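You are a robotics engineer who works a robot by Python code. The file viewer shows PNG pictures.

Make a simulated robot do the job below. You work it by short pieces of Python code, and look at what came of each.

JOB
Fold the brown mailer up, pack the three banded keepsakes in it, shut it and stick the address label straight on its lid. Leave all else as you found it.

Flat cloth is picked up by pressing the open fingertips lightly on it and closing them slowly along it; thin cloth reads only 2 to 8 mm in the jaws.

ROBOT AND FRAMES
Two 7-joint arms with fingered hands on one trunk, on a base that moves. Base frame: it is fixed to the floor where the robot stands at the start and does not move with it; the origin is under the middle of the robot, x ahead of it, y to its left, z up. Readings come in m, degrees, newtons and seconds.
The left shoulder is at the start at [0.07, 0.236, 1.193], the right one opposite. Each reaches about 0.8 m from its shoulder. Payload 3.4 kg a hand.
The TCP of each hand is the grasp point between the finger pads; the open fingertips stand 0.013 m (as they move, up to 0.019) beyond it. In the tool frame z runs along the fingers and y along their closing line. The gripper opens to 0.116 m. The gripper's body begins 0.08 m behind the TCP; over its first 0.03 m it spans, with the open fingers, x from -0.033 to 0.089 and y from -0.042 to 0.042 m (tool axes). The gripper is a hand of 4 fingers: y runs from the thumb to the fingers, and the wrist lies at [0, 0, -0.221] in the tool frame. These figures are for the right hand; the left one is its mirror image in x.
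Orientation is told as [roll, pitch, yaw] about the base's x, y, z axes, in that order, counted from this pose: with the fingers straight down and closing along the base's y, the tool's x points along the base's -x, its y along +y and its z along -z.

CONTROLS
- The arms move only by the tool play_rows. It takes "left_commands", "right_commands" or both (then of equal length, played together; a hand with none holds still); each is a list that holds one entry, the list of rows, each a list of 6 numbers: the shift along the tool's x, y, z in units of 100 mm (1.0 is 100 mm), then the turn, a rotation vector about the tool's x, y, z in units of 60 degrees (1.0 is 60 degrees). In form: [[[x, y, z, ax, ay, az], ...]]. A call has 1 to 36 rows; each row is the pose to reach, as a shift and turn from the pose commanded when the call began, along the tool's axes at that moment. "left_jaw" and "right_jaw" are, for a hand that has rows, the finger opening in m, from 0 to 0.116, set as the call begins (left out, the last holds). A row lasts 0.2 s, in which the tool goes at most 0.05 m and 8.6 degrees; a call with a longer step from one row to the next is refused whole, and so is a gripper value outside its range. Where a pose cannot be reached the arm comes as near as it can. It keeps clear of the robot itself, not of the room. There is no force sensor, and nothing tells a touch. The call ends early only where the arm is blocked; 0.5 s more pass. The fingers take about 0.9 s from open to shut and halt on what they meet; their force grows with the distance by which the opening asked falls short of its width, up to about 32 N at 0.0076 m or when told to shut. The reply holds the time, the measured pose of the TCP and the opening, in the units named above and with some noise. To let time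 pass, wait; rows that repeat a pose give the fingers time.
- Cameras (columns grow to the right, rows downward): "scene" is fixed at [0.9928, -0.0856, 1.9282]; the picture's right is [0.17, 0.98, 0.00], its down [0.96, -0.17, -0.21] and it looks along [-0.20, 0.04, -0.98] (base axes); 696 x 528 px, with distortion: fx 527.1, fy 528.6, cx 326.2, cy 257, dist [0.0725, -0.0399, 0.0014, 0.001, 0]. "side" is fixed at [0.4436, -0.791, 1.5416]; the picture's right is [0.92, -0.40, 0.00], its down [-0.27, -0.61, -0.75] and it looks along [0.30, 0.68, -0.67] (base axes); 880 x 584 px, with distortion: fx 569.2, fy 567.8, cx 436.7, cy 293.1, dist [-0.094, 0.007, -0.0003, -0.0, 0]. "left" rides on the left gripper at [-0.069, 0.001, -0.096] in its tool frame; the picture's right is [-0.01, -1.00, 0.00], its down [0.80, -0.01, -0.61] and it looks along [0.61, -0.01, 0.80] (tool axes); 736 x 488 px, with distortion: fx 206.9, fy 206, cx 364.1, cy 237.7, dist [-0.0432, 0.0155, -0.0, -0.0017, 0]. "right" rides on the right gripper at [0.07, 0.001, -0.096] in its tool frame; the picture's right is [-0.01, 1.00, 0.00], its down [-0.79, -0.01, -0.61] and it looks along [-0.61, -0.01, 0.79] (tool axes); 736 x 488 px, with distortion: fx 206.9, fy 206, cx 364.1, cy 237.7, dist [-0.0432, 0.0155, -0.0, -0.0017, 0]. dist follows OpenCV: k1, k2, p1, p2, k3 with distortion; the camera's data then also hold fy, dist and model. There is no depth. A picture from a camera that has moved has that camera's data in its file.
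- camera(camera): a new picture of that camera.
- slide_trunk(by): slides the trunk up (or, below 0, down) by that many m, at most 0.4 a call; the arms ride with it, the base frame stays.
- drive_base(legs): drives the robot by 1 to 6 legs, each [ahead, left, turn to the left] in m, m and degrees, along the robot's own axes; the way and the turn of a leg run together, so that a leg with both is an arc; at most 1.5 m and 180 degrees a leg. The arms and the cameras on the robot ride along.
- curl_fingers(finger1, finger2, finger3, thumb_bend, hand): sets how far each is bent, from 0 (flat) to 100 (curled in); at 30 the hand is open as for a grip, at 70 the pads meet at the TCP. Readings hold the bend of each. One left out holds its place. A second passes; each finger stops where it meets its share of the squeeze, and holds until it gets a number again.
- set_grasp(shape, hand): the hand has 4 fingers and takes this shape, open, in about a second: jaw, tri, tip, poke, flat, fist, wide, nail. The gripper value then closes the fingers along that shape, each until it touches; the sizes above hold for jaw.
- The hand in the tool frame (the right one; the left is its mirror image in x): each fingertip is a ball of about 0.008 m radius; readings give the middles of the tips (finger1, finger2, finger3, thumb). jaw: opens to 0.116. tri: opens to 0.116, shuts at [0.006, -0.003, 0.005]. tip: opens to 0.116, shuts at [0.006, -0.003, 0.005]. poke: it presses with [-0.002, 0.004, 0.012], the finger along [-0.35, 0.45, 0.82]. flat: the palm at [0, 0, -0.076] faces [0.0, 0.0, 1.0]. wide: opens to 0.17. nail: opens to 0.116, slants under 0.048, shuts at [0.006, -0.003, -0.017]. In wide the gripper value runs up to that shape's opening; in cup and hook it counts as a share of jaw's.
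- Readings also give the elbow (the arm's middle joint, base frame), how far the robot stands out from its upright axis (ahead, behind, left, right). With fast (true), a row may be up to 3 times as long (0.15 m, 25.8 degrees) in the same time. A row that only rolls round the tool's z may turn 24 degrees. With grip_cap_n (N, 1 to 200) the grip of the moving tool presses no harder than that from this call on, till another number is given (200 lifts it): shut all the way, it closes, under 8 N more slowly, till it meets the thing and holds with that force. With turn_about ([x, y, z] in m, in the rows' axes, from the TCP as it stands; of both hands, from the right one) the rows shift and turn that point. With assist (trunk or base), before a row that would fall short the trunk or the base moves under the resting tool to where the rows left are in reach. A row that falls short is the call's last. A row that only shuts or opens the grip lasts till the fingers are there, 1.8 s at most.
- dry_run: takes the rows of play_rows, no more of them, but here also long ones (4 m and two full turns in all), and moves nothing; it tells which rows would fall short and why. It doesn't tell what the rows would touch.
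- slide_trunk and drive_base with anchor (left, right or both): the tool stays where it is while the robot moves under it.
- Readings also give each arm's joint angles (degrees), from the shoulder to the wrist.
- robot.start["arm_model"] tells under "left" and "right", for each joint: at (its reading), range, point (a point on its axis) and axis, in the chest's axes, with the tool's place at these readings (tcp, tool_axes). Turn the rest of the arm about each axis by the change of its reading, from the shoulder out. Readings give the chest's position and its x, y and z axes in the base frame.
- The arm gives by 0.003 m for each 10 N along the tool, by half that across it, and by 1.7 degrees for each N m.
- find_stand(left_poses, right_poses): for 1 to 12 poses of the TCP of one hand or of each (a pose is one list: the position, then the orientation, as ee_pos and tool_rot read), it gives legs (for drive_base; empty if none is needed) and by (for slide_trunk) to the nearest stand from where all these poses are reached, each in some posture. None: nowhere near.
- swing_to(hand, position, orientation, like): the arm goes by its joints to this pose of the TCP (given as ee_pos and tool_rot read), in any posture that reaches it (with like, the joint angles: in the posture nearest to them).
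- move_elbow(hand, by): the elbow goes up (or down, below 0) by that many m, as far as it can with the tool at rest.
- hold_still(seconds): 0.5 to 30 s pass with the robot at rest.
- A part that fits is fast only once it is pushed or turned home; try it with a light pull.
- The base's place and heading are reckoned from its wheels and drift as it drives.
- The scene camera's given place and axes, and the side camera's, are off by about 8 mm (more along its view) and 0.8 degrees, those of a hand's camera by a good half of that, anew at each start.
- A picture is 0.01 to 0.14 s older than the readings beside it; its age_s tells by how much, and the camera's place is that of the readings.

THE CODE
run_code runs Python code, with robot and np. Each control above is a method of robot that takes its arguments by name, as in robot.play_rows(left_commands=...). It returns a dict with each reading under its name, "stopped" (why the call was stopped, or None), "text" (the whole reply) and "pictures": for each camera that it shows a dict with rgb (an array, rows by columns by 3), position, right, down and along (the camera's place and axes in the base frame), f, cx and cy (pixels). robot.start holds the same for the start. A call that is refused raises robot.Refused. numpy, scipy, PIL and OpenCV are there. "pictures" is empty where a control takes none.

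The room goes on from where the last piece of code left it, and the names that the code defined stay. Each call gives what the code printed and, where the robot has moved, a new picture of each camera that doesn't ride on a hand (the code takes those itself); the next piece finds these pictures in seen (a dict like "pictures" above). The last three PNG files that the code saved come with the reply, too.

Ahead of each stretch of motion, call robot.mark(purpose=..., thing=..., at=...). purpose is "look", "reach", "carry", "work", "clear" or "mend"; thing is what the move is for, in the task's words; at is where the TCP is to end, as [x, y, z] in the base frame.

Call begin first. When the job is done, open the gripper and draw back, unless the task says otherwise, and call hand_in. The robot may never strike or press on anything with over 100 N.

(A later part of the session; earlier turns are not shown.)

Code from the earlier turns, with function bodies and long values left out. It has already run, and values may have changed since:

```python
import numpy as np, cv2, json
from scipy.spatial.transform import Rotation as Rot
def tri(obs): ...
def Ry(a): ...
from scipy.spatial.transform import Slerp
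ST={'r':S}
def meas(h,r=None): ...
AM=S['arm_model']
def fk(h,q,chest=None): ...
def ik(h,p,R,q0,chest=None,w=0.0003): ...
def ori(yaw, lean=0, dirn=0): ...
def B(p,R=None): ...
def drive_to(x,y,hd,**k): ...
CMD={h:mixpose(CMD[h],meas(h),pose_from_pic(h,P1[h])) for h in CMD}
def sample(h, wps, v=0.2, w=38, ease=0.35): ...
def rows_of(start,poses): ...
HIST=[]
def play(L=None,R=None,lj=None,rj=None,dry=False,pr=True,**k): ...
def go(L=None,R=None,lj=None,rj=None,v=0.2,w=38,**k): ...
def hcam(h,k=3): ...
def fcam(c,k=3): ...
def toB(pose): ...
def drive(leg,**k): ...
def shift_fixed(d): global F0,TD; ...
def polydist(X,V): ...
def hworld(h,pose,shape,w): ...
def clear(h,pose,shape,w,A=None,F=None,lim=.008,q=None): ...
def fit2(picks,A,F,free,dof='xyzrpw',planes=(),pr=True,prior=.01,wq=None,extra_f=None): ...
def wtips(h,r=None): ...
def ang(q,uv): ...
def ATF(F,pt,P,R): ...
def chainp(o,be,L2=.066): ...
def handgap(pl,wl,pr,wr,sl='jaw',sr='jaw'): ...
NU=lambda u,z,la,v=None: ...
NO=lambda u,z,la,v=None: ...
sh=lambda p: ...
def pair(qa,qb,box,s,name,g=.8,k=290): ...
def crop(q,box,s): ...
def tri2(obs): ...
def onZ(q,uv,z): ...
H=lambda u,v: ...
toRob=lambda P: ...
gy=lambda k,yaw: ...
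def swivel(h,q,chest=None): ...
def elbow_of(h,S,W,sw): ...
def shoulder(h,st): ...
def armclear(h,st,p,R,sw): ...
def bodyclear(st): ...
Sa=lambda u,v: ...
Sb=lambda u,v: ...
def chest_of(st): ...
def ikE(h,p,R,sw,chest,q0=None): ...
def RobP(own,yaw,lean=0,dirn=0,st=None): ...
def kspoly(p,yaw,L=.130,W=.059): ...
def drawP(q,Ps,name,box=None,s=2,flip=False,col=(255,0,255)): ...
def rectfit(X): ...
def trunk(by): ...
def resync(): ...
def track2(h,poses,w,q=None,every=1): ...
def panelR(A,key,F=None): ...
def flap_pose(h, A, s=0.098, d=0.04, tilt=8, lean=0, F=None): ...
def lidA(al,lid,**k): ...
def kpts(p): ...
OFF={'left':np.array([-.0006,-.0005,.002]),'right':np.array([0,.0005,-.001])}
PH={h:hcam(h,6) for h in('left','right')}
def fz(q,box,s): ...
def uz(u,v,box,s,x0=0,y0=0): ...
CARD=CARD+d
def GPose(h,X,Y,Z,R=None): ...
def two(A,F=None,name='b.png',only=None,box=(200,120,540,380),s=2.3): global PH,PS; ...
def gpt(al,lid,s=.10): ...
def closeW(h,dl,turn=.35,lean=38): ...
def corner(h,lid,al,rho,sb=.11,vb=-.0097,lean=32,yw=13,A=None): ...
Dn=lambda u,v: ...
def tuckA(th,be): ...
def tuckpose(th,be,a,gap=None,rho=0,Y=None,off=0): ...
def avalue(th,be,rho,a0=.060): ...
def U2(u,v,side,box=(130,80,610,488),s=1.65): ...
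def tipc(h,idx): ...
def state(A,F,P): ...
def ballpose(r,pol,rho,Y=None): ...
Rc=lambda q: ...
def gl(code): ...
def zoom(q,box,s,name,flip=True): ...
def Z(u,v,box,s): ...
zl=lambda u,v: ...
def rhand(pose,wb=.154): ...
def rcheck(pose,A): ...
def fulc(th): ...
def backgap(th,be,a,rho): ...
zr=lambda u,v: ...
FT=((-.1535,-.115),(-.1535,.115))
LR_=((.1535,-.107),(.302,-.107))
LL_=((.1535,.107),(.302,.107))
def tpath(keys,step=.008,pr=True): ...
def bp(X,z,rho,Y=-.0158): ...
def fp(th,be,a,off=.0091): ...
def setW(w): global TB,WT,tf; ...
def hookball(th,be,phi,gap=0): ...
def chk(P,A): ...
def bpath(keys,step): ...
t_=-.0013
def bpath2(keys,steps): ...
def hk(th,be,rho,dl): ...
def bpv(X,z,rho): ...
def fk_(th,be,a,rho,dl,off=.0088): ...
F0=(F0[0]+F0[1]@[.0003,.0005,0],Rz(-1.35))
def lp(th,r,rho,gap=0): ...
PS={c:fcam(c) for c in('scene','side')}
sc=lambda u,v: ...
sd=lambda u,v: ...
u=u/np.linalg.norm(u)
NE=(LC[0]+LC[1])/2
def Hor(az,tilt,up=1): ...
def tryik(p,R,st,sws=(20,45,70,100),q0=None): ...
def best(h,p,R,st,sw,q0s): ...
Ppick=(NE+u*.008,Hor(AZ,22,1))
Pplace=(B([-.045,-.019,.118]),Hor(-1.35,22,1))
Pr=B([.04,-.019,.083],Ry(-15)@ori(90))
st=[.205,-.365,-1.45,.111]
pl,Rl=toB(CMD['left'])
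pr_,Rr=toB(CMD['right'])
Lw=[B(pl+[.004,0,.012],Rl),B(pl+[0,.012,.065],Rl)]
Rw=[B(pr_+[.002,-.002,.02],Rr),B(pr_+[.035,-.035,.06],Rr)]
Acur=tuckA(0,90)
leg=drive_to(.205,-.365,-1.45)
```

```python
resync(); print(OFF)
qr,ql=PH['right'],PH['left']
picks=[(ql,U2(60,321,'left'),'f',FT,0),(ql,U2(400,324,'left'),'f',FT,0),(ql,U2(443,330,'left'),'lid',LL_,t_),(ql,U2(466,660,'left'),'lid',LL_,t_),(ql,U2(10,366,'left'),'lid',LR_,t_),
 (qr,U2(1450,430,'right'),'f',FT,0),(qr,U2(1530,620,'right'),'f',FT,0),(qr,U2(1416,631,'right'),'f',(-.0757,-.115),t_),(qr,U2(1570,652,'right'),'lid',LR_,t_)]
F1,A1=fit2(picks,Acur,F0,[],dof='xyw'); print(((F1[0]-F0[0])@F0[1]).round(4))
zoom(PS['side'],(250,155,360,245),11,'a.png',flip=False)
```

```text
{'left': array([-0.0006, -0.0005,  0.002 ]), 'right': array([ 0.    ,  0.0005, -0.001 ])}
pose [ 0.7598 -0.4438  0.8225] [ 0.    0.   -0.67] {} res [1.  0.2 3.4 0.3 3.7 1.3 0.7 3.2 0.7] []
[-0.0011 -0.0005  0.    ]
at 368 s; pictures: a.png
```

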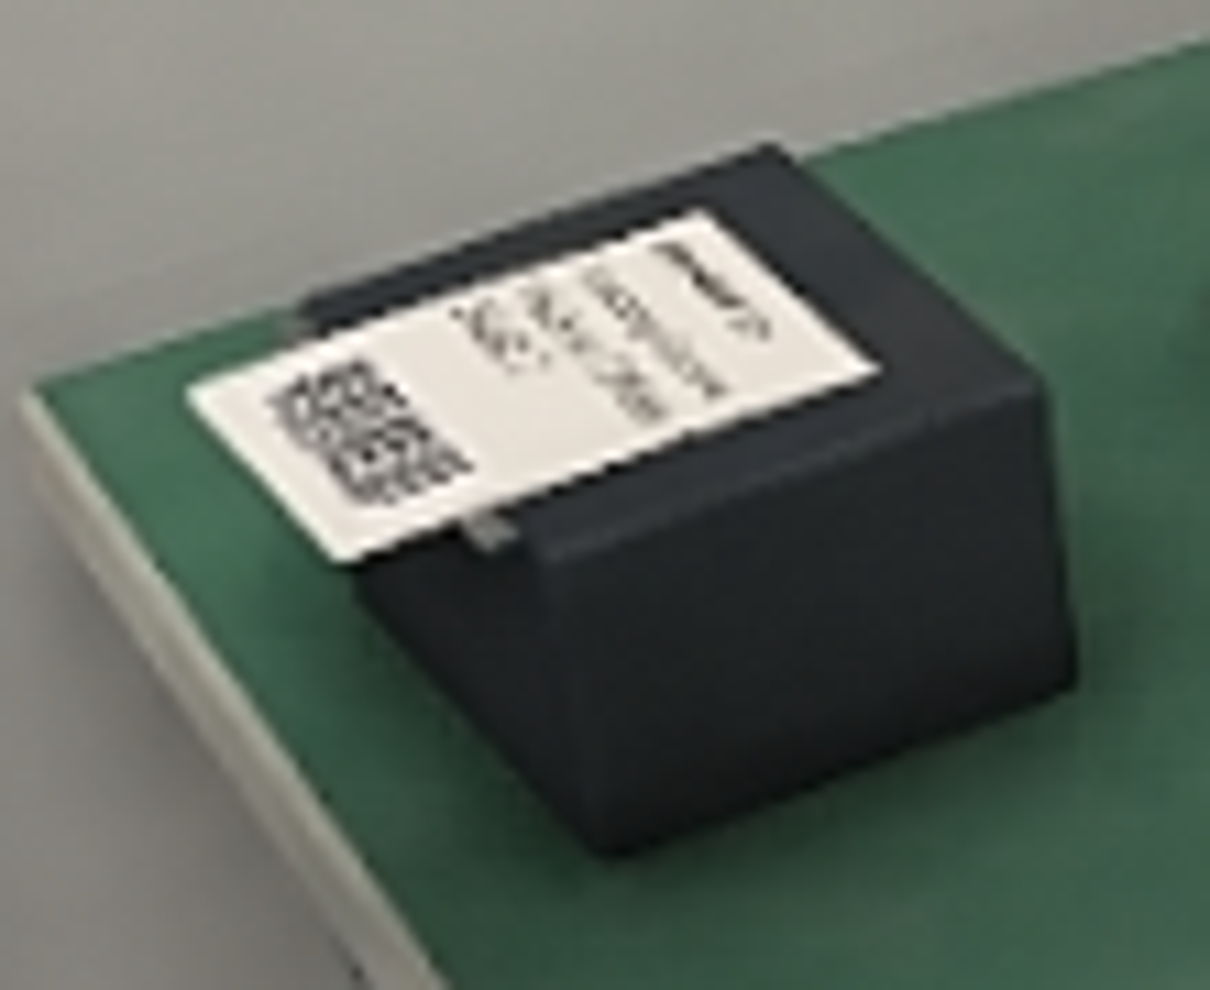

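```python
shift_fixed([-.0011,-.0005,0]); qs,qd=fcam('scene'),fcam('side'); sd=lambda u,v:np.array([250+(u+.5)/11-.5,155+(v+.5)/11-.5])
LC=[]
for n,a,b in(('nr',(264,275),(337,566)),('nl',(567,155),(183,393)),('fl',(780,583),(706,208)),('fr',(476,711),(884,371)),('plate r',(266,387),(489,549)),('disp top nr',(252,440),(547,558)),('disp bot nr',(184,552),(608,858))):
    X,e=tri([(qs,sc(*a)),(qd,sd(*b))]); print(n,X.round(4),e); LC.append(X)
PL_=LC[4:]; LC=np.array(LC[:4]); u=(LC[2]+LC[3]-LC[0]-LC[1])*[1,1,0]; AZ=np.degrees(np.arctan2(u[1],u[0])); u=u/np.linalg.norm(u); NE=(LC[0]+LC[1])/2; print(AZ,NE,[round((x-NE)@u,4) for x in PL_])
st=[*ST['r']['robot x, y, heading'],.111]
TAU=22
Rp=Hor(AZ,TAU,1); Ppre=(NE-u*.045+[0,0,.012],Rp); Ppick=(NE+u*.008,Rp)
p0,R0_=CMD['left']; sl_=Slerp([0,1],Rot.from_matrix([R0_,Rp])); print('turn',np.degrees(Rot.from_matrix(Rp@R0_.T).magnitude()))
wps=[(np.array([.66,-.20,.985]),sl_(.2).as_matrix()),(np.array([.57,.02,.975]),sl_(.6).as_matrix()),(np.array([.49,.19,.935]),sl_(.93).as_matrix()),Ppre]
Lrows=sample('left',wps,.22,38); print(len(Lrows))
q=ST['r']['left_joint angles']; ch=(np.array(ST['r']['chest position']),np.array(ST['r']['chest axes']).T)
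for i,P in enumerate(Lrows):
    q,e,a=ik('left',*P,q)
    if i%2==0 or i==len(Lrows)-1: print(i,P[0].round(3),q.round(0),round(e,1),round(a,1),'sw %.0f d %.3f'%swivel('left',q),clear('left',P,'jaw',.116,Acur,q=q))
play(L=Lrows,dry=True)
```

```text
nr [0.5497 0.2357 0.8946] [0.02, 0.04]
nl [0.5343 0.3114 0.8948] [0.35, 0.31]
fl [0.6472 0.3338 0.897 ] [0.08, 0.06]
fr [0.6639 0.2593 0.8953] [0.02, 0.03]
plate r [0.5774 0.2298 0.8945] [0.15, 0.13]
disp top nr [0.588  0.2249 0.8922] [0.27, 0.28]
disp bot nr [0.588  0.2227 0.8239] [0.18, 0.17]
11.471488293165978 [0.542  0.2735 0.8947] [np.float64(0.026), np.float64(0.0354), np.float64(0.0349)]
turn 99.1749480336627
17
0 [ 0.7   -0.335  0.963] [  93.   14. -117.   80.  -83.   66.  -27.] 0.0 0.0 sw 112 d 0.478 []
2 [ 0.679 -0.259  0.98 ] [ 101.   26. -122.  100.  -92.   66.  -25.] 0.0 0.0 sw 115 d 0.416 []
4 [ 0.651 -0.176  0.985] [ 109.   39. -132.  118. -107.   67.  -25.] 0.0 0.0 sw 118 d 0.348 []
6 [ 0.619 -0.094  0.982] [ 116.   54. -147.  133. -131.   69.  -27.] 0.0 0.0 sw 118 d 0.284 []
8 [ 0.585 -0.013  0.978] [ 107.   90. -147.  142. -164.   73.  -53.] 0.2 0.1 sw 100 d 0.244 []
10 [0.546 0.065 0.969] [ 117.  147. -147.  139. -164.   46. -121.] 7.2 4.8 sw 73 d 0.256 []
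12 [0.502 0.139 0.95 ] [ 102.  147. -140.  124. -164.   10. -128.] 7.6 4.9 sw 99 d 0.324 []
14 [0.491 0.219 0.925] [ 105.  139. -147.   99. -139.  -20. -159.] 0.0 0.0 sw 113 d 0.418 []
16 [0.498 0.265 0.907] [ 114.  138. -147.   86. -164.  -24. -138.] 9.2 1.8 sw 106 d 0.461 []
17 rows: left hand would fall short: row 10, 11, 12, 13, 14, 15, 16, 17 (row 10: joint 4, 5 at its end (1 is at the shoulder); short by 0.044 m and 7.0 degrees; another posture of the arm reaches the last pose; with assist the robot looks for a place from which the rows are in reach)
left fingertips at the last pose, as now bent (base frame): [[0.53, 0.251, 0.971], [0.522, 0.288, 0.972], [0.474, 0.278, 0.848], [0.482, 0.241, 0.849]]
at 368 s; pictures: scene, side
```

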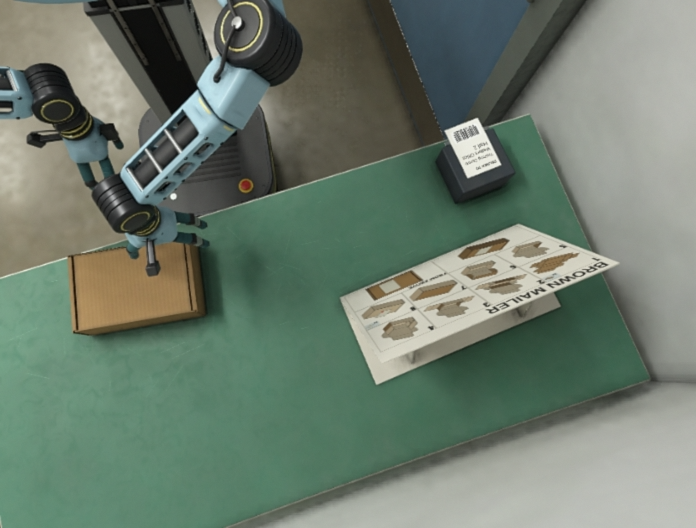

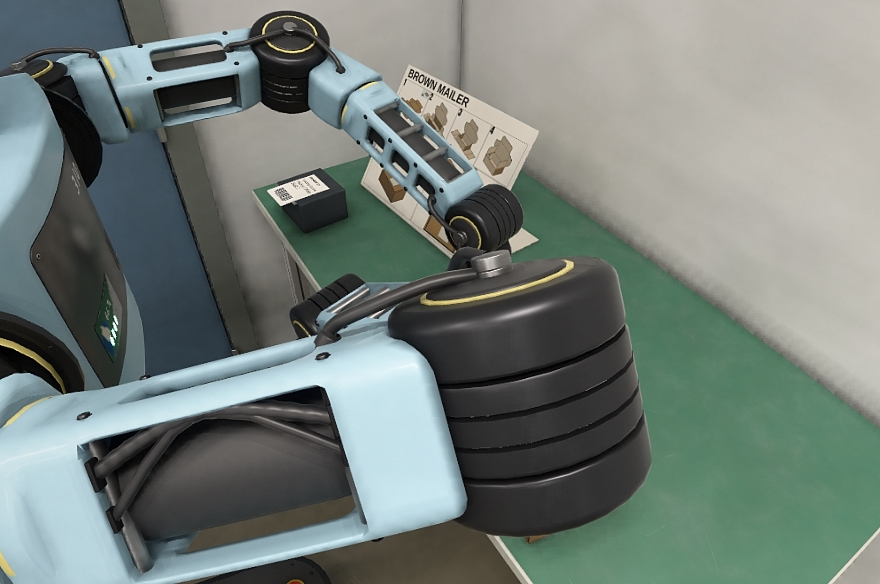

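```python
print(robot.start['left_joint angles'],robot.start['right_joint angles'])
def swr(r,h): return swivel(h,r[h+'_joint angles'],(np.array(r['chest position']),np.array(r['chest axes']).T))
print([(round(r['t']),round(swr(r,'left')[0]),round(swr(r,'right')[0])) for r,_ in [(robot.start,0)]+HIST[::3] if 'chest axes' in r])
Pplace=(B([-.045,-.019,.118]),Hor(-1.35,TAU,1))
for sw in(0,15,30,45):
    a=ikE('left',*Ppick,sw,ch,[-10,15,70,70,90,-50,-85]); b=ikE('left',*Pplace,sw,ch,[25,10,-70,80,-45,-75,90])
    print(sw,'pick',a[0].round(0),round(a[1]+a[2],1),'elbow',fk('left',a[0])[2][3].round(3),'| place',b[0].round(0),round(b[1]+b[2],1),'elbow',fk('left',b[0])[2][3].round(3))
print(ch[0],shoulder('left',st))
```

```text
[89.6, 34.6, -64.5, 92.1, -89.4, 115.2, -32.4] [79.8, 42.1, -58.8, 102.2, -92.8, 115.2, 147.4]
[(0, 72, 69), (8, 81, 83), (17, 85, 82), (26, 93, 90), (40, 85, 82), (47, 83, 83), (56, 83, 84), (66, 65, 83), (75, 63, 80), (90, 61, 94), (97, 64, 91), (108, 72, 116), (118, 72, 79), (128, 89, 81), (139, 85, 81), (149, 85, 104), (157, 86, 104), (165, 85, 104), (172, 85, 115), (179, 83, 114), (185, 83, 119), (190, 84, 117), (195, 83, 115), (203, 98, 112), (212, 98, 111), (226, 82, 109), (231, 82, 109), (236, 81, 109), (243, 108, 103), (250, 80, 103), (265, 118, 113), (276, 102, 113), (282, 113, 104), (288, 108, 106), (295, 104, 105), (308, 106, 106), (314, 106, 106), (324, 111, 109), (334, 111, 113), (342, 111, 117), (347, 111, 115), (356, 111, 116), (365, 111, 115)]
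0 pick [  1.   9.  81.  74.  69. -68. -88.] 0.0 elbow [ 0.296 -0.06   1.039] | place [  8. -11. -53.  77. -63. -57.  73.] 0.0 elbow [ 0.336 -0.207  1.046]
15 pick [ -8.  11.  71.  74.  80. -59. -85.] 0.0 elbow [ 0.258 -0.049  1.043] | place [ 17.  -6. -63.  77. -53. -65.  79.] 0.0 elbow [ 0.371 -0.186  1.05 ]
30 pick [-17.  15.  62.  74.  92. -51. -84.] 0.0 elbow [ 0.224 -0.033  1.055] | place [ 26.  -2. -74.  77. -44. -72.  85.] 0.0 elbow [ 0.408 -0.172  1.063]
45 pick [-25.  20.  53.  74. 105. -42. -86.] 0.0 elbow [ 0.196 -0.012  1.073] | place [ 35.  -0. -85.  77. -33. -77.  92.] 0.0 elbow [ 0.443 -0.166  1.083]
[ 0.21   -0.365   1.3046] [ 0.2838 -0.1314  1.3057]
at 368 s; pictures: none, as the robot has not moved
```

```python
def trace(h,poses,q,w=.0,every=2,A=None):
    for i,P in enumerate(poses):
        q,e,a=ik(h,*P,q)
        if i%every==0 or i==len(poses)-1: print(i,P[0].round(3),q.round(0),round(e,1),round(a,1),'sw %.0f d %.3f'%swivel(h,q),'elb',fk(h,q)[2][3].round(2),clear(h,P,'jaw',w,A,q=q))
    return q
save=dict(CMD)
for sw in(45,):
    qp=ikE('left',*Ppick,sw,ch,[-10,15,70,70,90,-50,-85])[0]; CMD['left']=Ppick
    wps=[(Ppick[0]+[0,0,.06],Rp),(np.array([.60,.12,.965]),Hor(6,TAU)),(np.array([.69,-.13,.97]),Hor(0,TAU)),(Pplace[0]+[0,.03,.03],Pplace[1]),Pplace]
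    trace('left',sample('left',wps,.2),qp,A=Acur)
CMD.update(save)
qpre=ikE('left',*Ppre,45,ch,qp)[0]; q0=np.array(ST['r']['left_joint angles']); print(q0,qpre.round(0))
for f in np.linspace(0,1,11):
    q=q0+(qpre-q0)*f; P,R,J=fk('left',q); print(round(f,1),P.round(3),R[:,2].round(2),'elb',J[3].round(2),clear('left',(P,R),'jaw',.116,Acur,q=q,lim=.03))
```

```text
0 [0.55  0.275 0.906] [-27.  20.  53.  77. 105. -42. -83.] 0.0 0.0 sw 46 d 0.487 elb [ 0.19 -0.01  1.08] []
2 [0.557 0.254 0.96 ] [-35.  21.  53.  92. 100. -39. -69.] 0.0 0.0 sw 52 d 0.443 elb [ 0.16 -0.01  1.09] []
4 [0.581 0.179 0.963] [-39.  15.  46. 106.  90. -32. -60.] 0.0 0.0 sw 52 d 0.394 elb [ 0.14 -0.03  1.09] []
6 [0.606 0.104 0.966] [-38.   9.  38. 116.  72. -29. -48.] 0.0 0.0 sw 45 d 0.355 elb [ 0.14 -0.06  1.08] []
8 [0.636 0.031 0.968] [-33.  -0.  31. 122.  53. -32. -41.] 0.0 0.0 sw 25 d 0.329 elb [ 0.16 -0.11  1.06] []
10 [ 0.666 -0.041  0.969] [-28. -11.  22. 125.  37. -34. -39.] 0.0 0.0 sw 2 d 0.320 elb [ 0.18 -0.17  1.05] []
12 [ 0.688 -0.117  0.97 ] [-25. -21.  14. 124.  24. -33. -41.] 0.0 0.0 sw -21 d 0.321 elb [ 0.2  -0.22  1.06] []
14 [ 0.698 -0.195  0.97 ] [-27. -23.  -1. 121.   1. -26. -23.] 0.0 0.0 sw -32 d 0.334 elb [ 0.19 -0.24  1.07] []
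16 [ 0.706 -0.274  0.97 ] [-26. -23. -13. 115. -32. -24.   7.] 0.0 0.0 sw -38 d 0.361 elb [ 0.2  -0.24  1.07] []
18 [ 0.712 -0.353  0.97 ] [-20. -23. -24. 104. -60. -29.  34.] 0.0 0.0 sw -38 d 0.401 elb [ 0.22 -0.25  1.06] []
20 [ 0.714 -0.432  0.97 ] [-10. -23. -34.  90. -73. -40.  54.] 0.0 0.0 sw -30 d 0.449 elb [ 0.26 -0.25  1.06] []
22 [ 0.714 -0.462  0.94 ] [ -4. -23. -37.  77. -80. -43.  67.] 0.0 0.0 sw -26 d 0.486 elb [ 0.28 -0.25  1.06] []
[  92.5   12.4 -115.7   78.3  -82.    66.2  -26. ] [-30.  13.  61.  82. 103. -49. -85.]
0.0 [ 0.7   -0.346  0.963] [ 0.  0. -1.] elb [ 0.56 -0.11  1.3 ] []
0.1 [ 0.624 -0.499  1.017] [-0.27 -0.56 -0.78] elb [ 0.55 -0.11  1.25] []
0.2 [ 0.623 -0.578  1.139] [-0.28 -0.92 -0.27] elb [ 0.54 -0.11  1.21] []
0.3 [ 0.704 -0.559  1.247] [ 0.01 -0.97  0.23] elb [ 0.52 -0.1   1.16] []
0.4 [ 0.818 -0.457  1.276] [ 0.45 -0.76  0.46] elb [ 0.49 -0.1   1.12] []
0.5 [ 0.904 -0.309  1.212] [ 0.82 -0.44  0.37] elb [ 0.45 -0.09  1.09] []
0.6 [ 0.919 -0.155  1.092] [ 0.98 -0.17  0.08] elb [ 0.4  -0.08  1.06] []
0.7 [ 0.862 -0.022  0.968] [ 0.98 -0.01 -0.21] elb [ 0.35 -0.07  1.04] []
0.8 [0.756 0.088 0.884] [ 0.92  0.06 -0.39] elb [ 0.29 -0.06  1.04] ['table:tip-c -9']
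0.9 [0.629 0.183 0.861] [ 0.89  0.1  -0.44] elb [ 0.23 -0.05  1.05] ['table:tip-c -29']
1.0 [0.498 0.265 0.907] [ 0.91  0.18 -0.37] elb [ 0.17 -0.04  1.07] []
at 368 s; pictures: none, as the robot has not moved
```

```python
Rp=Hor(AZ,TAU,-1); Ppick=(NE+u*.008,Rp); Ppre=(NE-u*.06+[0,0,.03],Rp); Pplace=(B([-.045,-.019,.118]),Hor(-1.35,TAU,-1))
def jline(qa,qb,w=.116,n=11,lab=False):
    for f in np.linspace(0,1,n):
        q=qa+(qb-qa)*f; P,R,J=fk('left',q); X,r,N=hworld('left',(P,R),'jaw',w)
        if lab: X=np.r_[X,[P+R@[x,0,.11] for x in(-.038,.038)]]; r=np.r_[r,0,0]
        print(round(f,1),P.round(3),R[:,2].round(2),'elb',J[3].round(2),'card %.0f'%((polydist(X,CARD)-r).min()*1e3),'low %.3f'%(X[:,2]-r).min(),clear('left',(P,R),'jaw',w,Acur,q=q,lim=.03))
for sw in(45,75):
    qpre=ikE('left',*Ppre,sw,ch,[-30,13,61,82,-77,49,-85])[0]; print(sw,qpre.round(0)); jline(q0,qpre)
```

```text
45 [-32.  11.  64.  86. -79.  51. -82.]
0.0 [ 0.7   -0.346  0.963] [ 0.  0. -1.] elb [ 0.56 -0.11  1.3 ] card 295 low 0.950 []
0.1 [ 0.648 -0.448  0.984] [-0.15 -0.32 -0.94] elb [ 0.55 -0.11  1.25] card 405 low 0.947 []
0.2 [ 0.627 -0.513  1.034] [-0.24 -0.61 -0.76] elb [ 0.54 -0.11  1.21] card 430 low 0.977 []
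0.3 [ 0.643 -0.533  1.09 ] [-0.23 -0.83 -0.51] elb [ 0.52 -0.11  1.16] card 401 low 1.020 []
0.4 [ 0.69  -0.506  1.127] [-0.1  -0.96 -0.25] elb [ 0.48 -0.1   1.12] card 344 low 1.051 []
0.5 [ 0.748 -0.433  1.128] [ 0.13 -0.99 -0.05] elb [ 0.44 -0.09  1.08] card 272 low 1.051 []
0.6 [ 0.79  -0.321  1.091] [ 0.42 -0.91  0.04] elb [ 0.4  -0.08  1.06] card 215 low 1.014 []
0.7 [ 0.792 -0.18   1.026] [ 0.69 -0.72  0.02] elb [ 0.34 -0.07  1.04] card 138 low 0.950 []
0.8 [ 0.739 -0.025  0.958] [ 0.88 -0.46 -0.1 ] elb [ 0.28 -0.06  1.04] card 122 low 0.882 []
0.9 [0.631 0.128 0.916] [ 0.96 -0.14 -0.25] elb [ 0.22 -0.06  1.05] card 183 low 0.840 ['table:tip+c 20']
1.0 [0.483 0.262 0.925] [ 0.91  0.18 -0.37] elb [ 0.16 -0.05  1.07] card 304 low 0.854 []
75 [-50.  23.  48.  86. -46.  34. -95.]
0.0 [ 0.7   -0.346  0.963] [ 0.  0. -1.] elb [ 0.56 -0.11  1.3 ] card 295 low 0.950 []
0.1 [ 0.634 -0.443  0.965] [-0.21 -0.34 -0.92] elb [ 0.55 -0.1   1.24] card 402 low 0.926 []
0.2 [ 0.603 -0.505  1.001] [-0.33 -0.64 -0.7 ] elb [ 0.53 -0.1   1.19] card 403 low 0.941 []
0.3 [ 0.614 -0.525  1.043] [-0.3  -0.86 -0.41] elb [ 0.5  -0.09  1.14] card 372 low 0.970 []
0.4 [ 0.657 -0.5    1.064] [-0.12 -0.98 -0.15] elb [ 0.46 -0.08  1.1 ] card 319 low 0.988 []
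0.5 [ 0.708 -0.429  1.052] [ 0.16 -0.99  0.02] elb [ 0.4  -0.07  1.07] card 260 low 0.977 []
0.6 [ 0.741 -0.32   1.007] [ 0.47 -0.88  0.06] elb [ 0.34 -0.05  1.05] card 212 low 0.932 []
0.7 [ 0.734 -0.182  0.947] [ 0.74 -0.68 -0.01] elb [ 0.28 -0.04  1.05] card 154 low 0.874 []
0.8 [ 0.682 -0.028  0.897] [ 0.9  -0.41 -0.15] elb [ 0.22 -0.02  1.06] card 160 low 0.823 ['table:tip+c 3']
0.9 [0.591 0.125 0.884] [ 0.95 -0.11 -0.29] elb [ 0.16 -0.01  1.09] card 212 low 0.809 ['table:tip+c -11']
1.0 [0.483 0.262 0.925] [ 0.91  0.18 -0.37] elb [0.11 0.   1.13] card 304 low 0.854 []
at 368 s; pictures: none, as the robot has not moved
```

```python
def mixR(f,Ra=None,Rb=None): return Slerp([0,1],Rot.from_matrix([Ra,Rb]))(f).as_matrix()
def dry(L):
    t=robot.dry_run(left_commands=[rows_of(CMD['left'],L)])['text']; print(t.split('\n')[0][:420])
R00=CMD['left'][1]
for up in(-1,1):
  Rq=Hor(AZ,TAU,up); pre=(NE-u*.06+[0,0,.03],Rq)
  for nm,wps in(('A',[(np.array([.72,-.22,.95]),mixR(.3,R00,Rq)),(np.array([.70,-.03,.93]),mixR(.65,R00,Rq)),(np.array([.56,.16,.925]),mixR(.95,R00,Rq)),pre]),
                ('B',[(np.array([.70,-.20,.93]),mixR(.05,R00,Rq)),(np.array([.64,.02,.90]),mixR(.2,R00,Rq)),(np.array([.50,.18,.91]),mixR(.7,R00,Rq)),pre])):
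    Lr=sample('left',wps,.22,38); print(up,nm,len(Lr)); dry(Lr); q=q0
    for P in Lr: q,e,a=ik('left',*P,q)
    print('   my ik',q.round(0),round(e+a,1),'sw %.0f'%swivel('left',q)[0])
```

```text
-1 A 21
left hand would fall short: row 19, 20, 21 (row 19: joint 1, 5 at its end (1 is at the shoulder); short by 0.042 m and 2.0 degrees; another posture of the arm reaches the last pose; with assist the robot looks for a place from which the rows are in reach)
   my ik [ -66.   40.   33.   85. -164.  -29.   42.] 5.8 sw 107
-1 B 23
every row is in reach
   my ik [ 119.  147. -140.   86.  -12.   27. -117.] 0.0 sw 94
1 A 19
left hand would fall short: row 10, 11, 12, 13, 14, 15, 16, 17, 18, 19 (row 10: joint 3, 5 at its end (1 is at the shoulder); short by 0.015 m and 3.0 degrees; another posture of the arm reaches the last pose; with assist the robot looks for a place from which the rows are in reach)
   my ik [ 111.  139. -146.   86. -164.  -28. -137.] 0.0 sw 109
1 B 21
left hand would fall short: row 14, 15 (row 14: joint 3, 5 at its end (1 is at the shoulder); short by 0.02 m and 4.0 degrees; another posture of the arm reaches the last pose; with assist the robot looks for a place from which the rows are in reach)
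   my ik [ 111.  139. -146.   86. -164.  -28. -137.] 0.0 sw 109
at 368 s; pictures: scene, side
```

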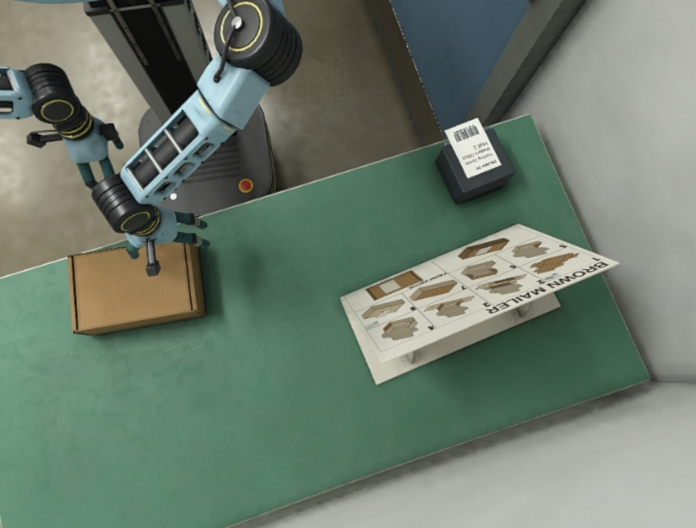

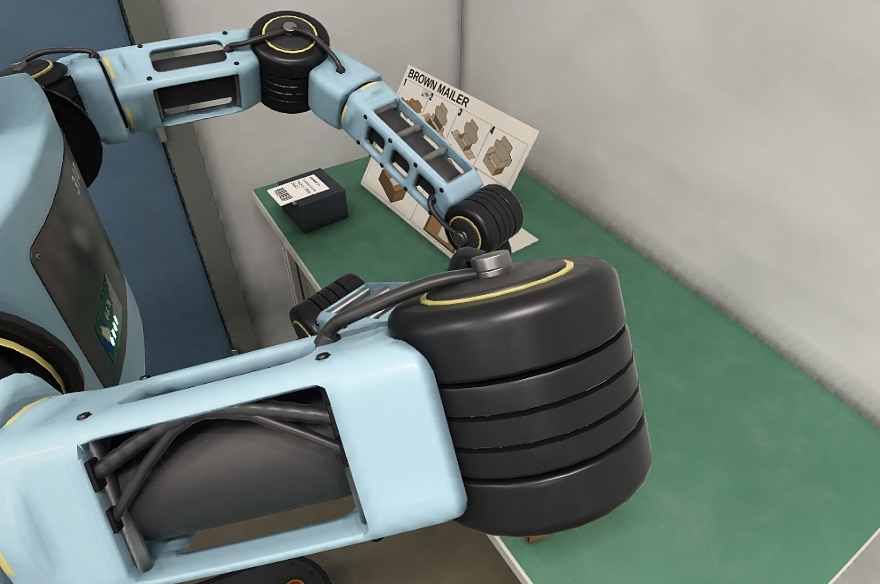

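```python
from scipy.optimize import minimize
rg=np.array(AM['left']['range'])
def pathcost(qa,qb,w=.116,n=9,lab=False,zmin=.87):
    Ps=[fk('left',qa+(qb-qa)*f,ch) for f in np.linspace(0,1,n)]; L=sum(np.linalg.norm(a[0]-b[0])+.12*Rot.from_matrix(a[1]@b[1].T).magnitude() for a,b in zip(Ps,Ps[1:])); pen=0
    for P,R,J in Ps[1:]:
        X,r,N=hworld('left',(P,R),'jaw',w); X=X[::3]; r=r[::3]
        if lab: X=np.r_[X,[P+R@[x,0,.11] for x in(-.038,.038)]]; r=np.r_[r,0,0]
        pen+=max(0,.08-(polydist(X,CARD)-r).min())**2+max(0,(zmin if P[1]>-.2 else .94)-(X[:,2]-r).min())**2
    return L,pen
Rp=Hor(AZ,TAU,-1); Ppre=(NE-u*.06+[0,0,.03],Rp)
def cost(q):
    L,pen=pathcost(q0,q); P,R,J=fk('left',q,ch); sw,d=swivel('left',q,ch)
    rem=np.linalg.norm(P-Ppre[0])+.12*Rot.from_matrix(R@Rp.T).magnitude()
    return L+1.15*rem+200*pen+.0005*max(0,sw-58)**2+20*max(0,.34-d)**2+.001*max(0,-q[4]-135)**2
o=minimize(cost,[30,50,-35,110,-100,55,-70],method='Powell',bounds=list(zip(rg[:,0]+8,rg[:,1]-8)),options=dict(maxfev=2500,xtol=.05,ftol=1e-4)); q1=o.x
print(q1.round(0),o.fun,'sw %.0f d %.3f'%swivel('left',q1,ch)); jline(q0,q1,n=7)
CMD['left']=fk('left',q1,ch)[:2]; Lr=sample('left',[Ppre],.2); CMD.update(save); trace('left',Lr,q1,w=.05)
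```

```text
[  48.   34.  -53.   86. -122.  100.  -26.] 1.0683419250660366 sw 59 d 0.461
0.0 [ 0.7   -0.346  0.963] [ 0.  0. -1.] elb [ 0.56 -0.11  1.3 ] card 295 low 0.950 []
0.2 [ 0.689 -0.352  0.964] [-0.04 -0.04 -1.  ] elb [ 0.55 -0.09  1.27] card 303 low 0.947 []
0.3 [ 0.688 -0.344  0.966] [-0.06 -0.07 -1.  ] elb [ 0.55 -0.07  1.25] card 299 low 0.947 []
0.5 [ 0.693 -0.323  0.967] [-0.06 -0.08 -0.99] elb [ 0.53 -0.06  1.22] card 282 low 0.948 []
0.7 [ 0.702 -0.287  0.966] [-0.06 -0.08 -1.  ] elb [ 0.52 -0.04  1.2 ] card 254 low 0.947 []
0.8 [ 0.708 -0.238  0.962] [-0.06 -0.05 -1.  ] elb [ 0.5  -0.02  1.18] card 222 low 0.946 []
1.0 [ 0.709 -0.176  0.958] [-0.07  0.01 -1.  ] elb [ 0.48 -0.    1.16] card 193 low 0.941 []
0 [ 0.705 -0.168  0.957] [  46.   37.  -52.   89. -122.   99.  -24.] 0.0 0.0 sw 59 d 0.451 elb [0.47 0.01 1.16] []
2 [ 0.676 -0.112  0.953] [  33.   55.  -44.  107. -120.   85.  -17.] 0.0 0.0 sw 68 d 0.392 elb [0.4  0.08 1.17] []
4 [ 0.644 -0.05   0.948] [  17.   79.  -40.  118. -117.   58.   -6.] 0.0 0.0 sw 90 d 0.346 elb [0.33 0.13 1.24] []
6 [0.612 0.012 0.943] [  14.  101.  -54.  123. -127.   25.   15.] 0.0 0.0 sw 119 d 0.327 elb [0.3  0.14 1.33] []
8 [0.58  0.074 0.939] [  52.  108. -102.  121. -164.    9.   48.] 0.0 0.0 sw 126 d 0.336 elb [0.24 0.14 1.34] []
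10 [0.548 0.135 0.934] [  88.  122. -134.  113. -164.   -2.   39.] 0.0 0.0 sw 118 d 0.367 elb [0.16 0.12 1.29] []
12 [0.516 0.197 0.93 ] [ 100.  132. -142.  102. -162.  -15.   37.] 0.0 0.0 sw 114 d 0.410 elb [0.13 0.09 1.25] []
14 [0.488 0.253 0.925] [ 109.  137. -146.   89. -159.  -27.   39.] 0.0 0.0 sw 112 d 0.454 elb [0.12 0.07 1.22] []
15 [0.483 0.262 0.925] [ 110.  137. -146.   86. -159.  -28.   39.] 0.0 0.0 sw 111 d 0.460 elb [0.12 0.07 1.22] []
at 368 s; pictures: none, as the robot has not moved
```

```python
def seq(wps,start,n):
    CMD['left']=start; L=sample('left',wps,.1,20,ease=.01); CMD.update(save); return [L[i] for i in np.linspace(0,len(L)-1,n+1).round().astype(int)[1:]]
def mk(tp=22,tm=65,tl=28,azm=20):
    Rq=Hor(AZ,tp,-1); pre=(NE-u*.06+[0,0,.03],Rq); pick=(NE+u*.008,Rq)
    a=[(np.array([.70,-.20,.945]),mixR(.08,R00,Rq)),(np.array([.65,.02,.92]),mixR(.3,R00,Rq)),(np.array([.51,.18,.925]),mixR(.75,R00,Rq)),pre]
    b=[pick,(pick[0]+[0,0,.07],Rq),(np.array([.60,.15,.975]),Hor(AZ+3,(tp+tm)/2,-1)),(np.array([.69,-.03,.975]),Hor(azm,tm,-1)),(np.array([.72,-.25,.99]),Hor(azm/2,tm,-1)),(B([-.05,-.01,.17]),Hor(-1.3,tl,-1)),(B([-.045,-.019,.118]),Hor(-1.3,tl,-1))]
    return seq(a,CMD['left'],14),seq(b,pre,22)
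for kw in(dict(),dict(tm=45,azm=0),dict(tm=75,azm=0,tl=35),dict(tm=30,azm=5,tl=22),dict(tp=30,tm=60,azm=0,tl=40)):
    a,b=mk(**kw); print(kw); dry(a+b); q=q0; o=[]
    for i,P in enumerate(a+b):
        q,e,an=ik('left',*P,q)
        if i in(13,25,35): o.append('%s e%.0f sw%.0f'%(q.round(0).astype(int).tolist(),e+an,swivel('left',q)[0]))
    print('   ',' | '.join(o))
```

```text
{}
left hand would fall short: row 33, 34, 35, 36 (row 33: the arm would meet the other arm; short by 0.02 m and 3.0 degrees; the last pose is in reach with the trunk moved by -0.3 m; with assist the robot looks for a place from which the rows are in reach)
    [119, 147, -140, 86, -12, 27, -117] e0 sw94 | [83, 65, -106, 116, 51, -66, -98] e0 sw98 | [69, -6, -119, 80, 9, -82, -62] e0 sw95
{'tm': 45, 'azm': 0}
left hand would fall short: row 34, 35, 36 (row 34: the arm would meet the other arm; short by 0.061 m and 6.0 degrees; the last pose is in reach with the trunk moved by -0.3 m; with assist the robot looks for a place from which the rows are in reach)
    [119, 147, -140, 86, -12, 27, -117] e0 sw94 | [100, 74, -137, 126, 13, -46, -86] e0 sw109 | [72, -8, -122, 80, 13, -82, -59] e0 sw100
{'tm': 75, 'azm': 0, 'tl': 35}
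left hand would fall short: row 34, 35, 36 (row 34: the arm would meet the other arm; short by 0.035 m and 7.0 degrees; the last pose is in reach with the trunk moved by -0.25 m; with assist the robot looks for a place from which the rows are in reach)
    [119, 147, -140, 86, -12, 27, -117] e0 sw94 | [72, 68, -90, 109, 67, -66, -132] e0 sw93 | [64, -2, -108, 82, 10, -81, -73] e0 sw83
{'tm': 30, 'azm': 5, 'tl': 22}
left hand would fall short: row 33, 34, 35, 36 (row 33: the arm would meet the other arm; short by 0.011 m and 0.0 degrees; the last pose is in reach with the trunk moved by -0.3 m; with assist the robot looks for a place from which the rows are in reach)
    [119, 147, -140, 86, -12, 27, -117] e0 sw94 | [93, 69, -142, 126, -16, -60, -60] e0 sw115 | [67, -8, -121, 77, 3, -85, -59] e0 sw95
{'tp': 30, 'tm': 60, 'azm': 0, 'tl': 40}
left hand would fall short: row 34, 35, 36 (row 34: the arm would meet the other arm; short by 0.046 m and 5.0 degrees; the last pose is in reach with the trunk moved by -0.25 m; with assist the robot looks for a place from which the rows are in reach)
    [117, 147, -136, 91, -39, 24, -90] e0 sw92 | [111, 68, -141, 120, -133, 45, 74] e0 sw112 | [82, -9, -125, 82, -147, 72, 120] e0 sw111
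at 368 s; pictures: scene, side
```

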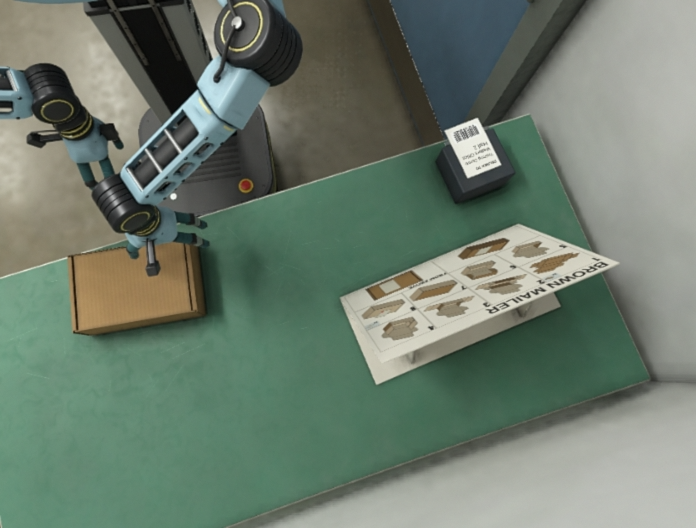

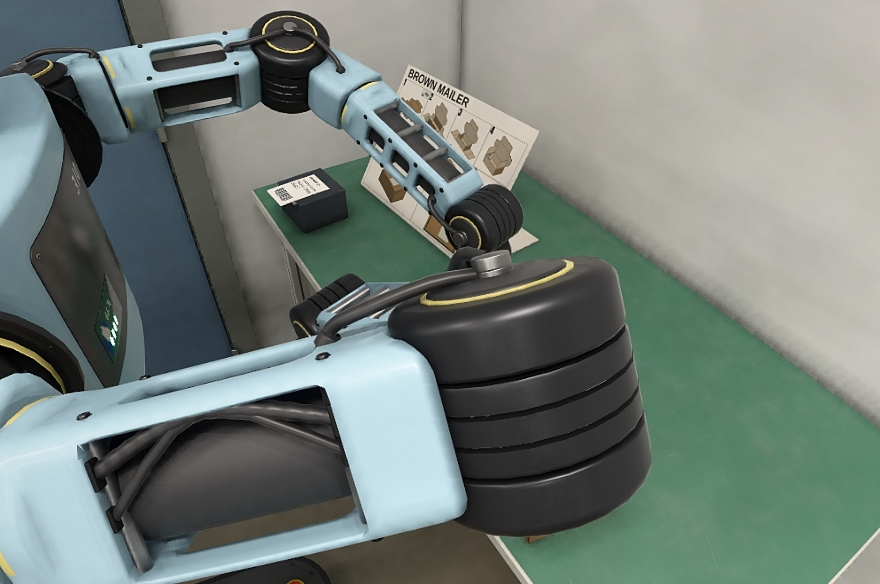

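```python
TAU=22; Rp=Hor(AZ,TAU,-1); Ppre=(NE-u*.04+[0,0,.016],Rp)
aw=[(np.array([.705,-.20,.95]),mixR(.08,R00,Rp)),(np.array([.655,.02,.925]),mixR(.3,R00,Rp)),(np.array([.51,.18,.925]),mixR(.75,R00,Rp)),(NE-u*.058+[0,-.01,.024],mixR(.98,R00,Rp),.15),Ppre+(.1,)]
Rwait=B([.015,-.135,.145],Ry(-12)@ori(90)); pr_,Rr=toB(CMD['right'])
Lr=sample('left',aw,.2,38); Rr_=sample('right',[B([-.12,-.10,.15],Ry(-10)@ori(90)),Rwait],.12); print(len(Lr),len(Rr_))
trace('left',Lr,q0,w=.04,every=3,A=Acur); trace('right',Rr_,np.array(ST['r']['right_joint angles']),w=.03,every=4,A=Acur)
print([handgap(a,.116,Rr_[min(i,len(Rr_)-1)],.08)[0] for i,a in enumerate(Lr[:8])])
play(L=Lr,R=Rr_,dry=True)
_,b=mk(tm=30,azm=5,tl=22); L_=[Lr[i] for i in np.linspace(0,len(Lr)-1,15).round().astype(int)[1:]]+b; R_=([Rr_[i] for i in np.linspace(0,len(Rr_)-1,8).round().astype(int)[1:]]+[Rr_[-1]]*40)[:36]
print(robot.dry_run(left_commands=[rows_of(CMD['left'],L_)],right_commands=[rows_of(CMD['right'],R_)])['text'][:500])
```

```text
23 14
0 [ 0.703 -0.335  0.959] [  92.   14. -116.   79.  -83.   65.  -26.] 0.0 0.0 sw 111 d 0.482 elb [ 0.56 -0.1   1.3 ] []
3 [ 0.705 -0.223  0.952] [  96.   36. -121.   95.  -89.   57.  -26.] 0.0 0.0 sw 112 d 0.434 elb [0.52 0.   1.31] []
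6 [ 0.694 -0.105  0.938] [  97.   60. -127.  104.  -98.   47.  -28.] 0.0 0.0 sw 111 d 0.401 elb [0.45 0.09 1.31] []
9 [0.659 0.009 0.925] [  97.   84. -130.  107. -100.   37.  -39.] 0.0 0.0 sw 110 d 0.391 elb [0.34 0.14 1.29] []
12 [0.604 0.083 0.925] [  95.  107. -132.  110.  -93.   22.  -49.] 0.0 0.0 sw 110 d 0.379 elb [0.23 0.14 1.28] []
15 [0.532 0.149 0.925] [ 111.  138. -138.  106.  -69.   25.  -81.] 0.0 0.0 sw 95 d 0.392 elb [0.12 0.07 1.22] []
18 [0.494 0.215 0.923] [ 116.  147. -138.   95.  -37.   27. -105.] 0.0 0.0 sw 93 d 0.434 elb [0.1  0.04 1.19] []
21 [0.498 0.263 0.913] [ 123.  146. -143.   83.  -14.   27. -117.] 0.0 0.0 sw 92 d 0.470 elb [0.12 0.04 1.17] []
22 [0.503 0.266 0.911] [ 124.  145. -143.   82.  -14.   27. -117.] 0.0 0.0 sw 91 d 0.473 elb [0.12 0.04 1.16] []
0 [ 0.542 -0.443  0.968] [ 107.   21. -129.  126. -105.   56.  106.] 0.0 0.0 sw 119 d 0.314 elb [ 0.52 -0.69  1.37] []
4 [ 0.597 -0.513  0.972] [ 112.   34. -136.  123. -103.   52.   89.] 0.0 0.0 sw 122 d 0.327 elb [ 0.49 -0.75  1.37] []
8 [ 0.678 -0.559  0.972] [ 110.   37. -136.  107.  -95.   50.   69.] 0.0 0.0 sw 123 d 0.388 elb [ 0.49 -0.76  1.36] []
12 [ 0.765 -0.579  0.968] [ 102.   32. -131.   84.  -85.   50.   50.] 0.0 0.0 sw 123 d 0.467 elb [ 0.51 -0.73  1.34] []
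13 [ 0.772 -0.579  0.968] [ 101.   31. -130.   82.  -84.   50.   49.] 0.0 0.0 sw 122 d 0.473 elb [ 0.51 -0.73  1.34] []
[75, 95, 137, 184, 234, 285, 334, 379]
23 rows: every row is in reach
left fingertips at the last pose, as now bent (base frame): [[0.479, 0.279, 0.853], [0.486, 0.242, 0.853], [0.536, 0.252, 0.976], [0.528, 0.289, 0.975]]
right fingertips at the last pose, as now bent (base frame): [[0.729, -0.596, 0.951], [0.729, -0.558, 0.951], [0.822, -0.56, 0.971], [0.822, -0.598, 0.971]]
every row is in reach
left fingertips at the last pose, as now bent (base frame): [[0.695, -0.443, 0.879], [0.693, -0.481, 0.879], [0.744, -0.483, 1.002], [0.745, -0.445, 1.001]]
right fingertips at the last pose, as now bent (base frame): [[0.729, -0.596, 0.951], [0.729, -0.558, 0.951], [0.822, -0.56, 0.971], [0.822, -0.598, 0.971]]
at 368 s; pictures: scene, side
```

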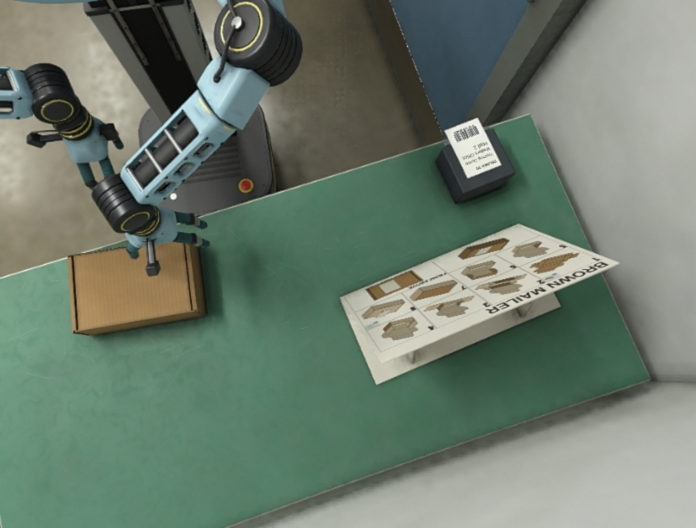

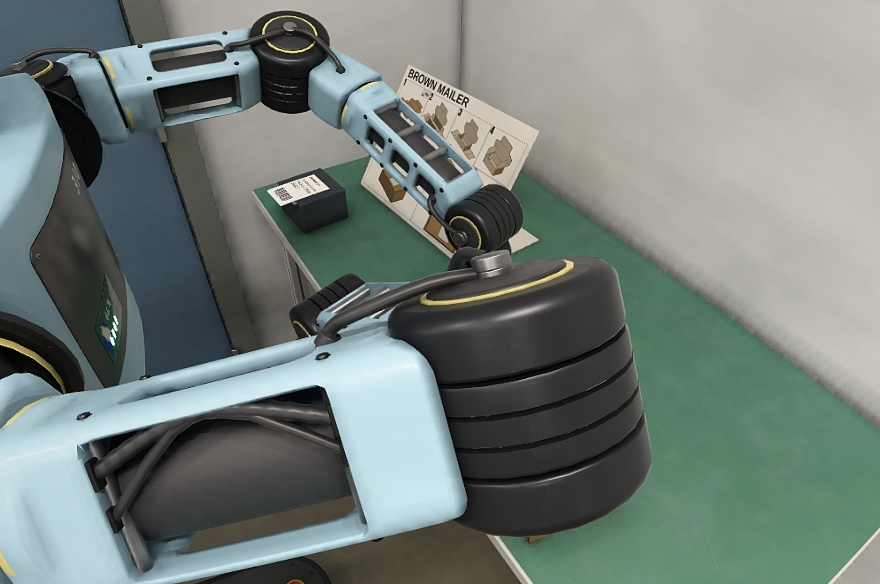

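```python
vv=np.array([-u[1],u[0],0]); DT=np.array([NE+u*a+vv*b+[0,0,-.001] for a,b in((.035,-.06),(.035,.06),(.143,.06),(.143,-.06))]); DF=np.array([DT[0],DT[1],DT[1]-[0,0,.073],DT[0]-[0,0,.073]]); DR=np.array([DT[0],DT[3],DT[3]-[0,0,.073],DT[0]-[0,0,.073]])
def dispgap(P,w):
    X,r,N=hworld('left',P,'jaw',w); d=np.min([polydist(X,V) for V in(LC,DT,DF,DR)],0)-r; return round(d.min()*1e3),N[d.argmin()],round((X[:,2]-r).min(),3)
g=[dispgap(P,.04) for P in Lr[9:]]; print(g)
if min(x[0] for x in g)>15:
    robot.mark(purpose='reach',thing='address label',at=Ppre[0].round(3).tolist())
    play(L=Lr,R=Rr_,lj=.04,rj=.02,grip_cap_n=20)
    PH={h:hcam(h) for h in('left','right')}; PS={c:fcam(c) for c in('scene','side')}
    drawP(PH['left'],[LC,DT,DF],'b.png',(168,40,568,440),3); zoom(PS['scene'],(395,60,535,220),7,'c.png',flip=False); zoom(PS['side'],(190,130,370,260),7,'a.png',flip=False)
    print(meas('left')[0]-CMD['left'][0],wtips('left').round(4))
```

```text
[(160, np.str_('mid+c'), np.float64(0.9)), (129, np.str_('mid+c'), np.float64(0.898)), (103, np.str_('mid+c'), np.float64(0.895)), (84, np.str_('mid+c'), np.float64(0.893)), (76, np.str_('mid+c'), np.float64(0.892)), (67, np.str_('mid+c'), np.float64(0.89)), (56, np.str_('tip+c'), np.float64(0.889)), (49, np.str_('tip+c'), np.float64(0.888)), (49, np.str_('tip+c'), np.float64(0.888)), (55, np.str_('tip+c'), np.float64(0.885)), (58, np.str_('tip+c'), np.float64(0.88)), (56, np.str_('tip-c'), np.float64(0.875)), (43, np.str_('tip-c'), np.float64(0.869)), (39, np.str_('tip-c'), np.float64(0.867))]
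left B [-0.2733  0.7023  0.0947] err mm [ 0.3 -0.9  6.5] rot [ 0.   0.3 -0.1] open 0.0387 q [ 122.  144. -143.   84.  -10.   26. -119.]
right B [ 0.0181 -0.1321  0.143 ] err mm [ 3.1  2.9 -2. ] rot [-0.3  0.   0.4] open 0.0193 q [  96.   34. -121.   82.  -91.   55.   50.]
t 374.2 stopped None
[ 0.0003 -0.0009  0.0065] [[0.4939 0.2823 0.889 ]
 [0.5007 0.2453 0.8895]
 [0.5219 0.2493 0.94  ]
 [0.514  0.2856 0.9414]]
at 374 s; pictures: scene, side, b.png, c.png, a.png
```

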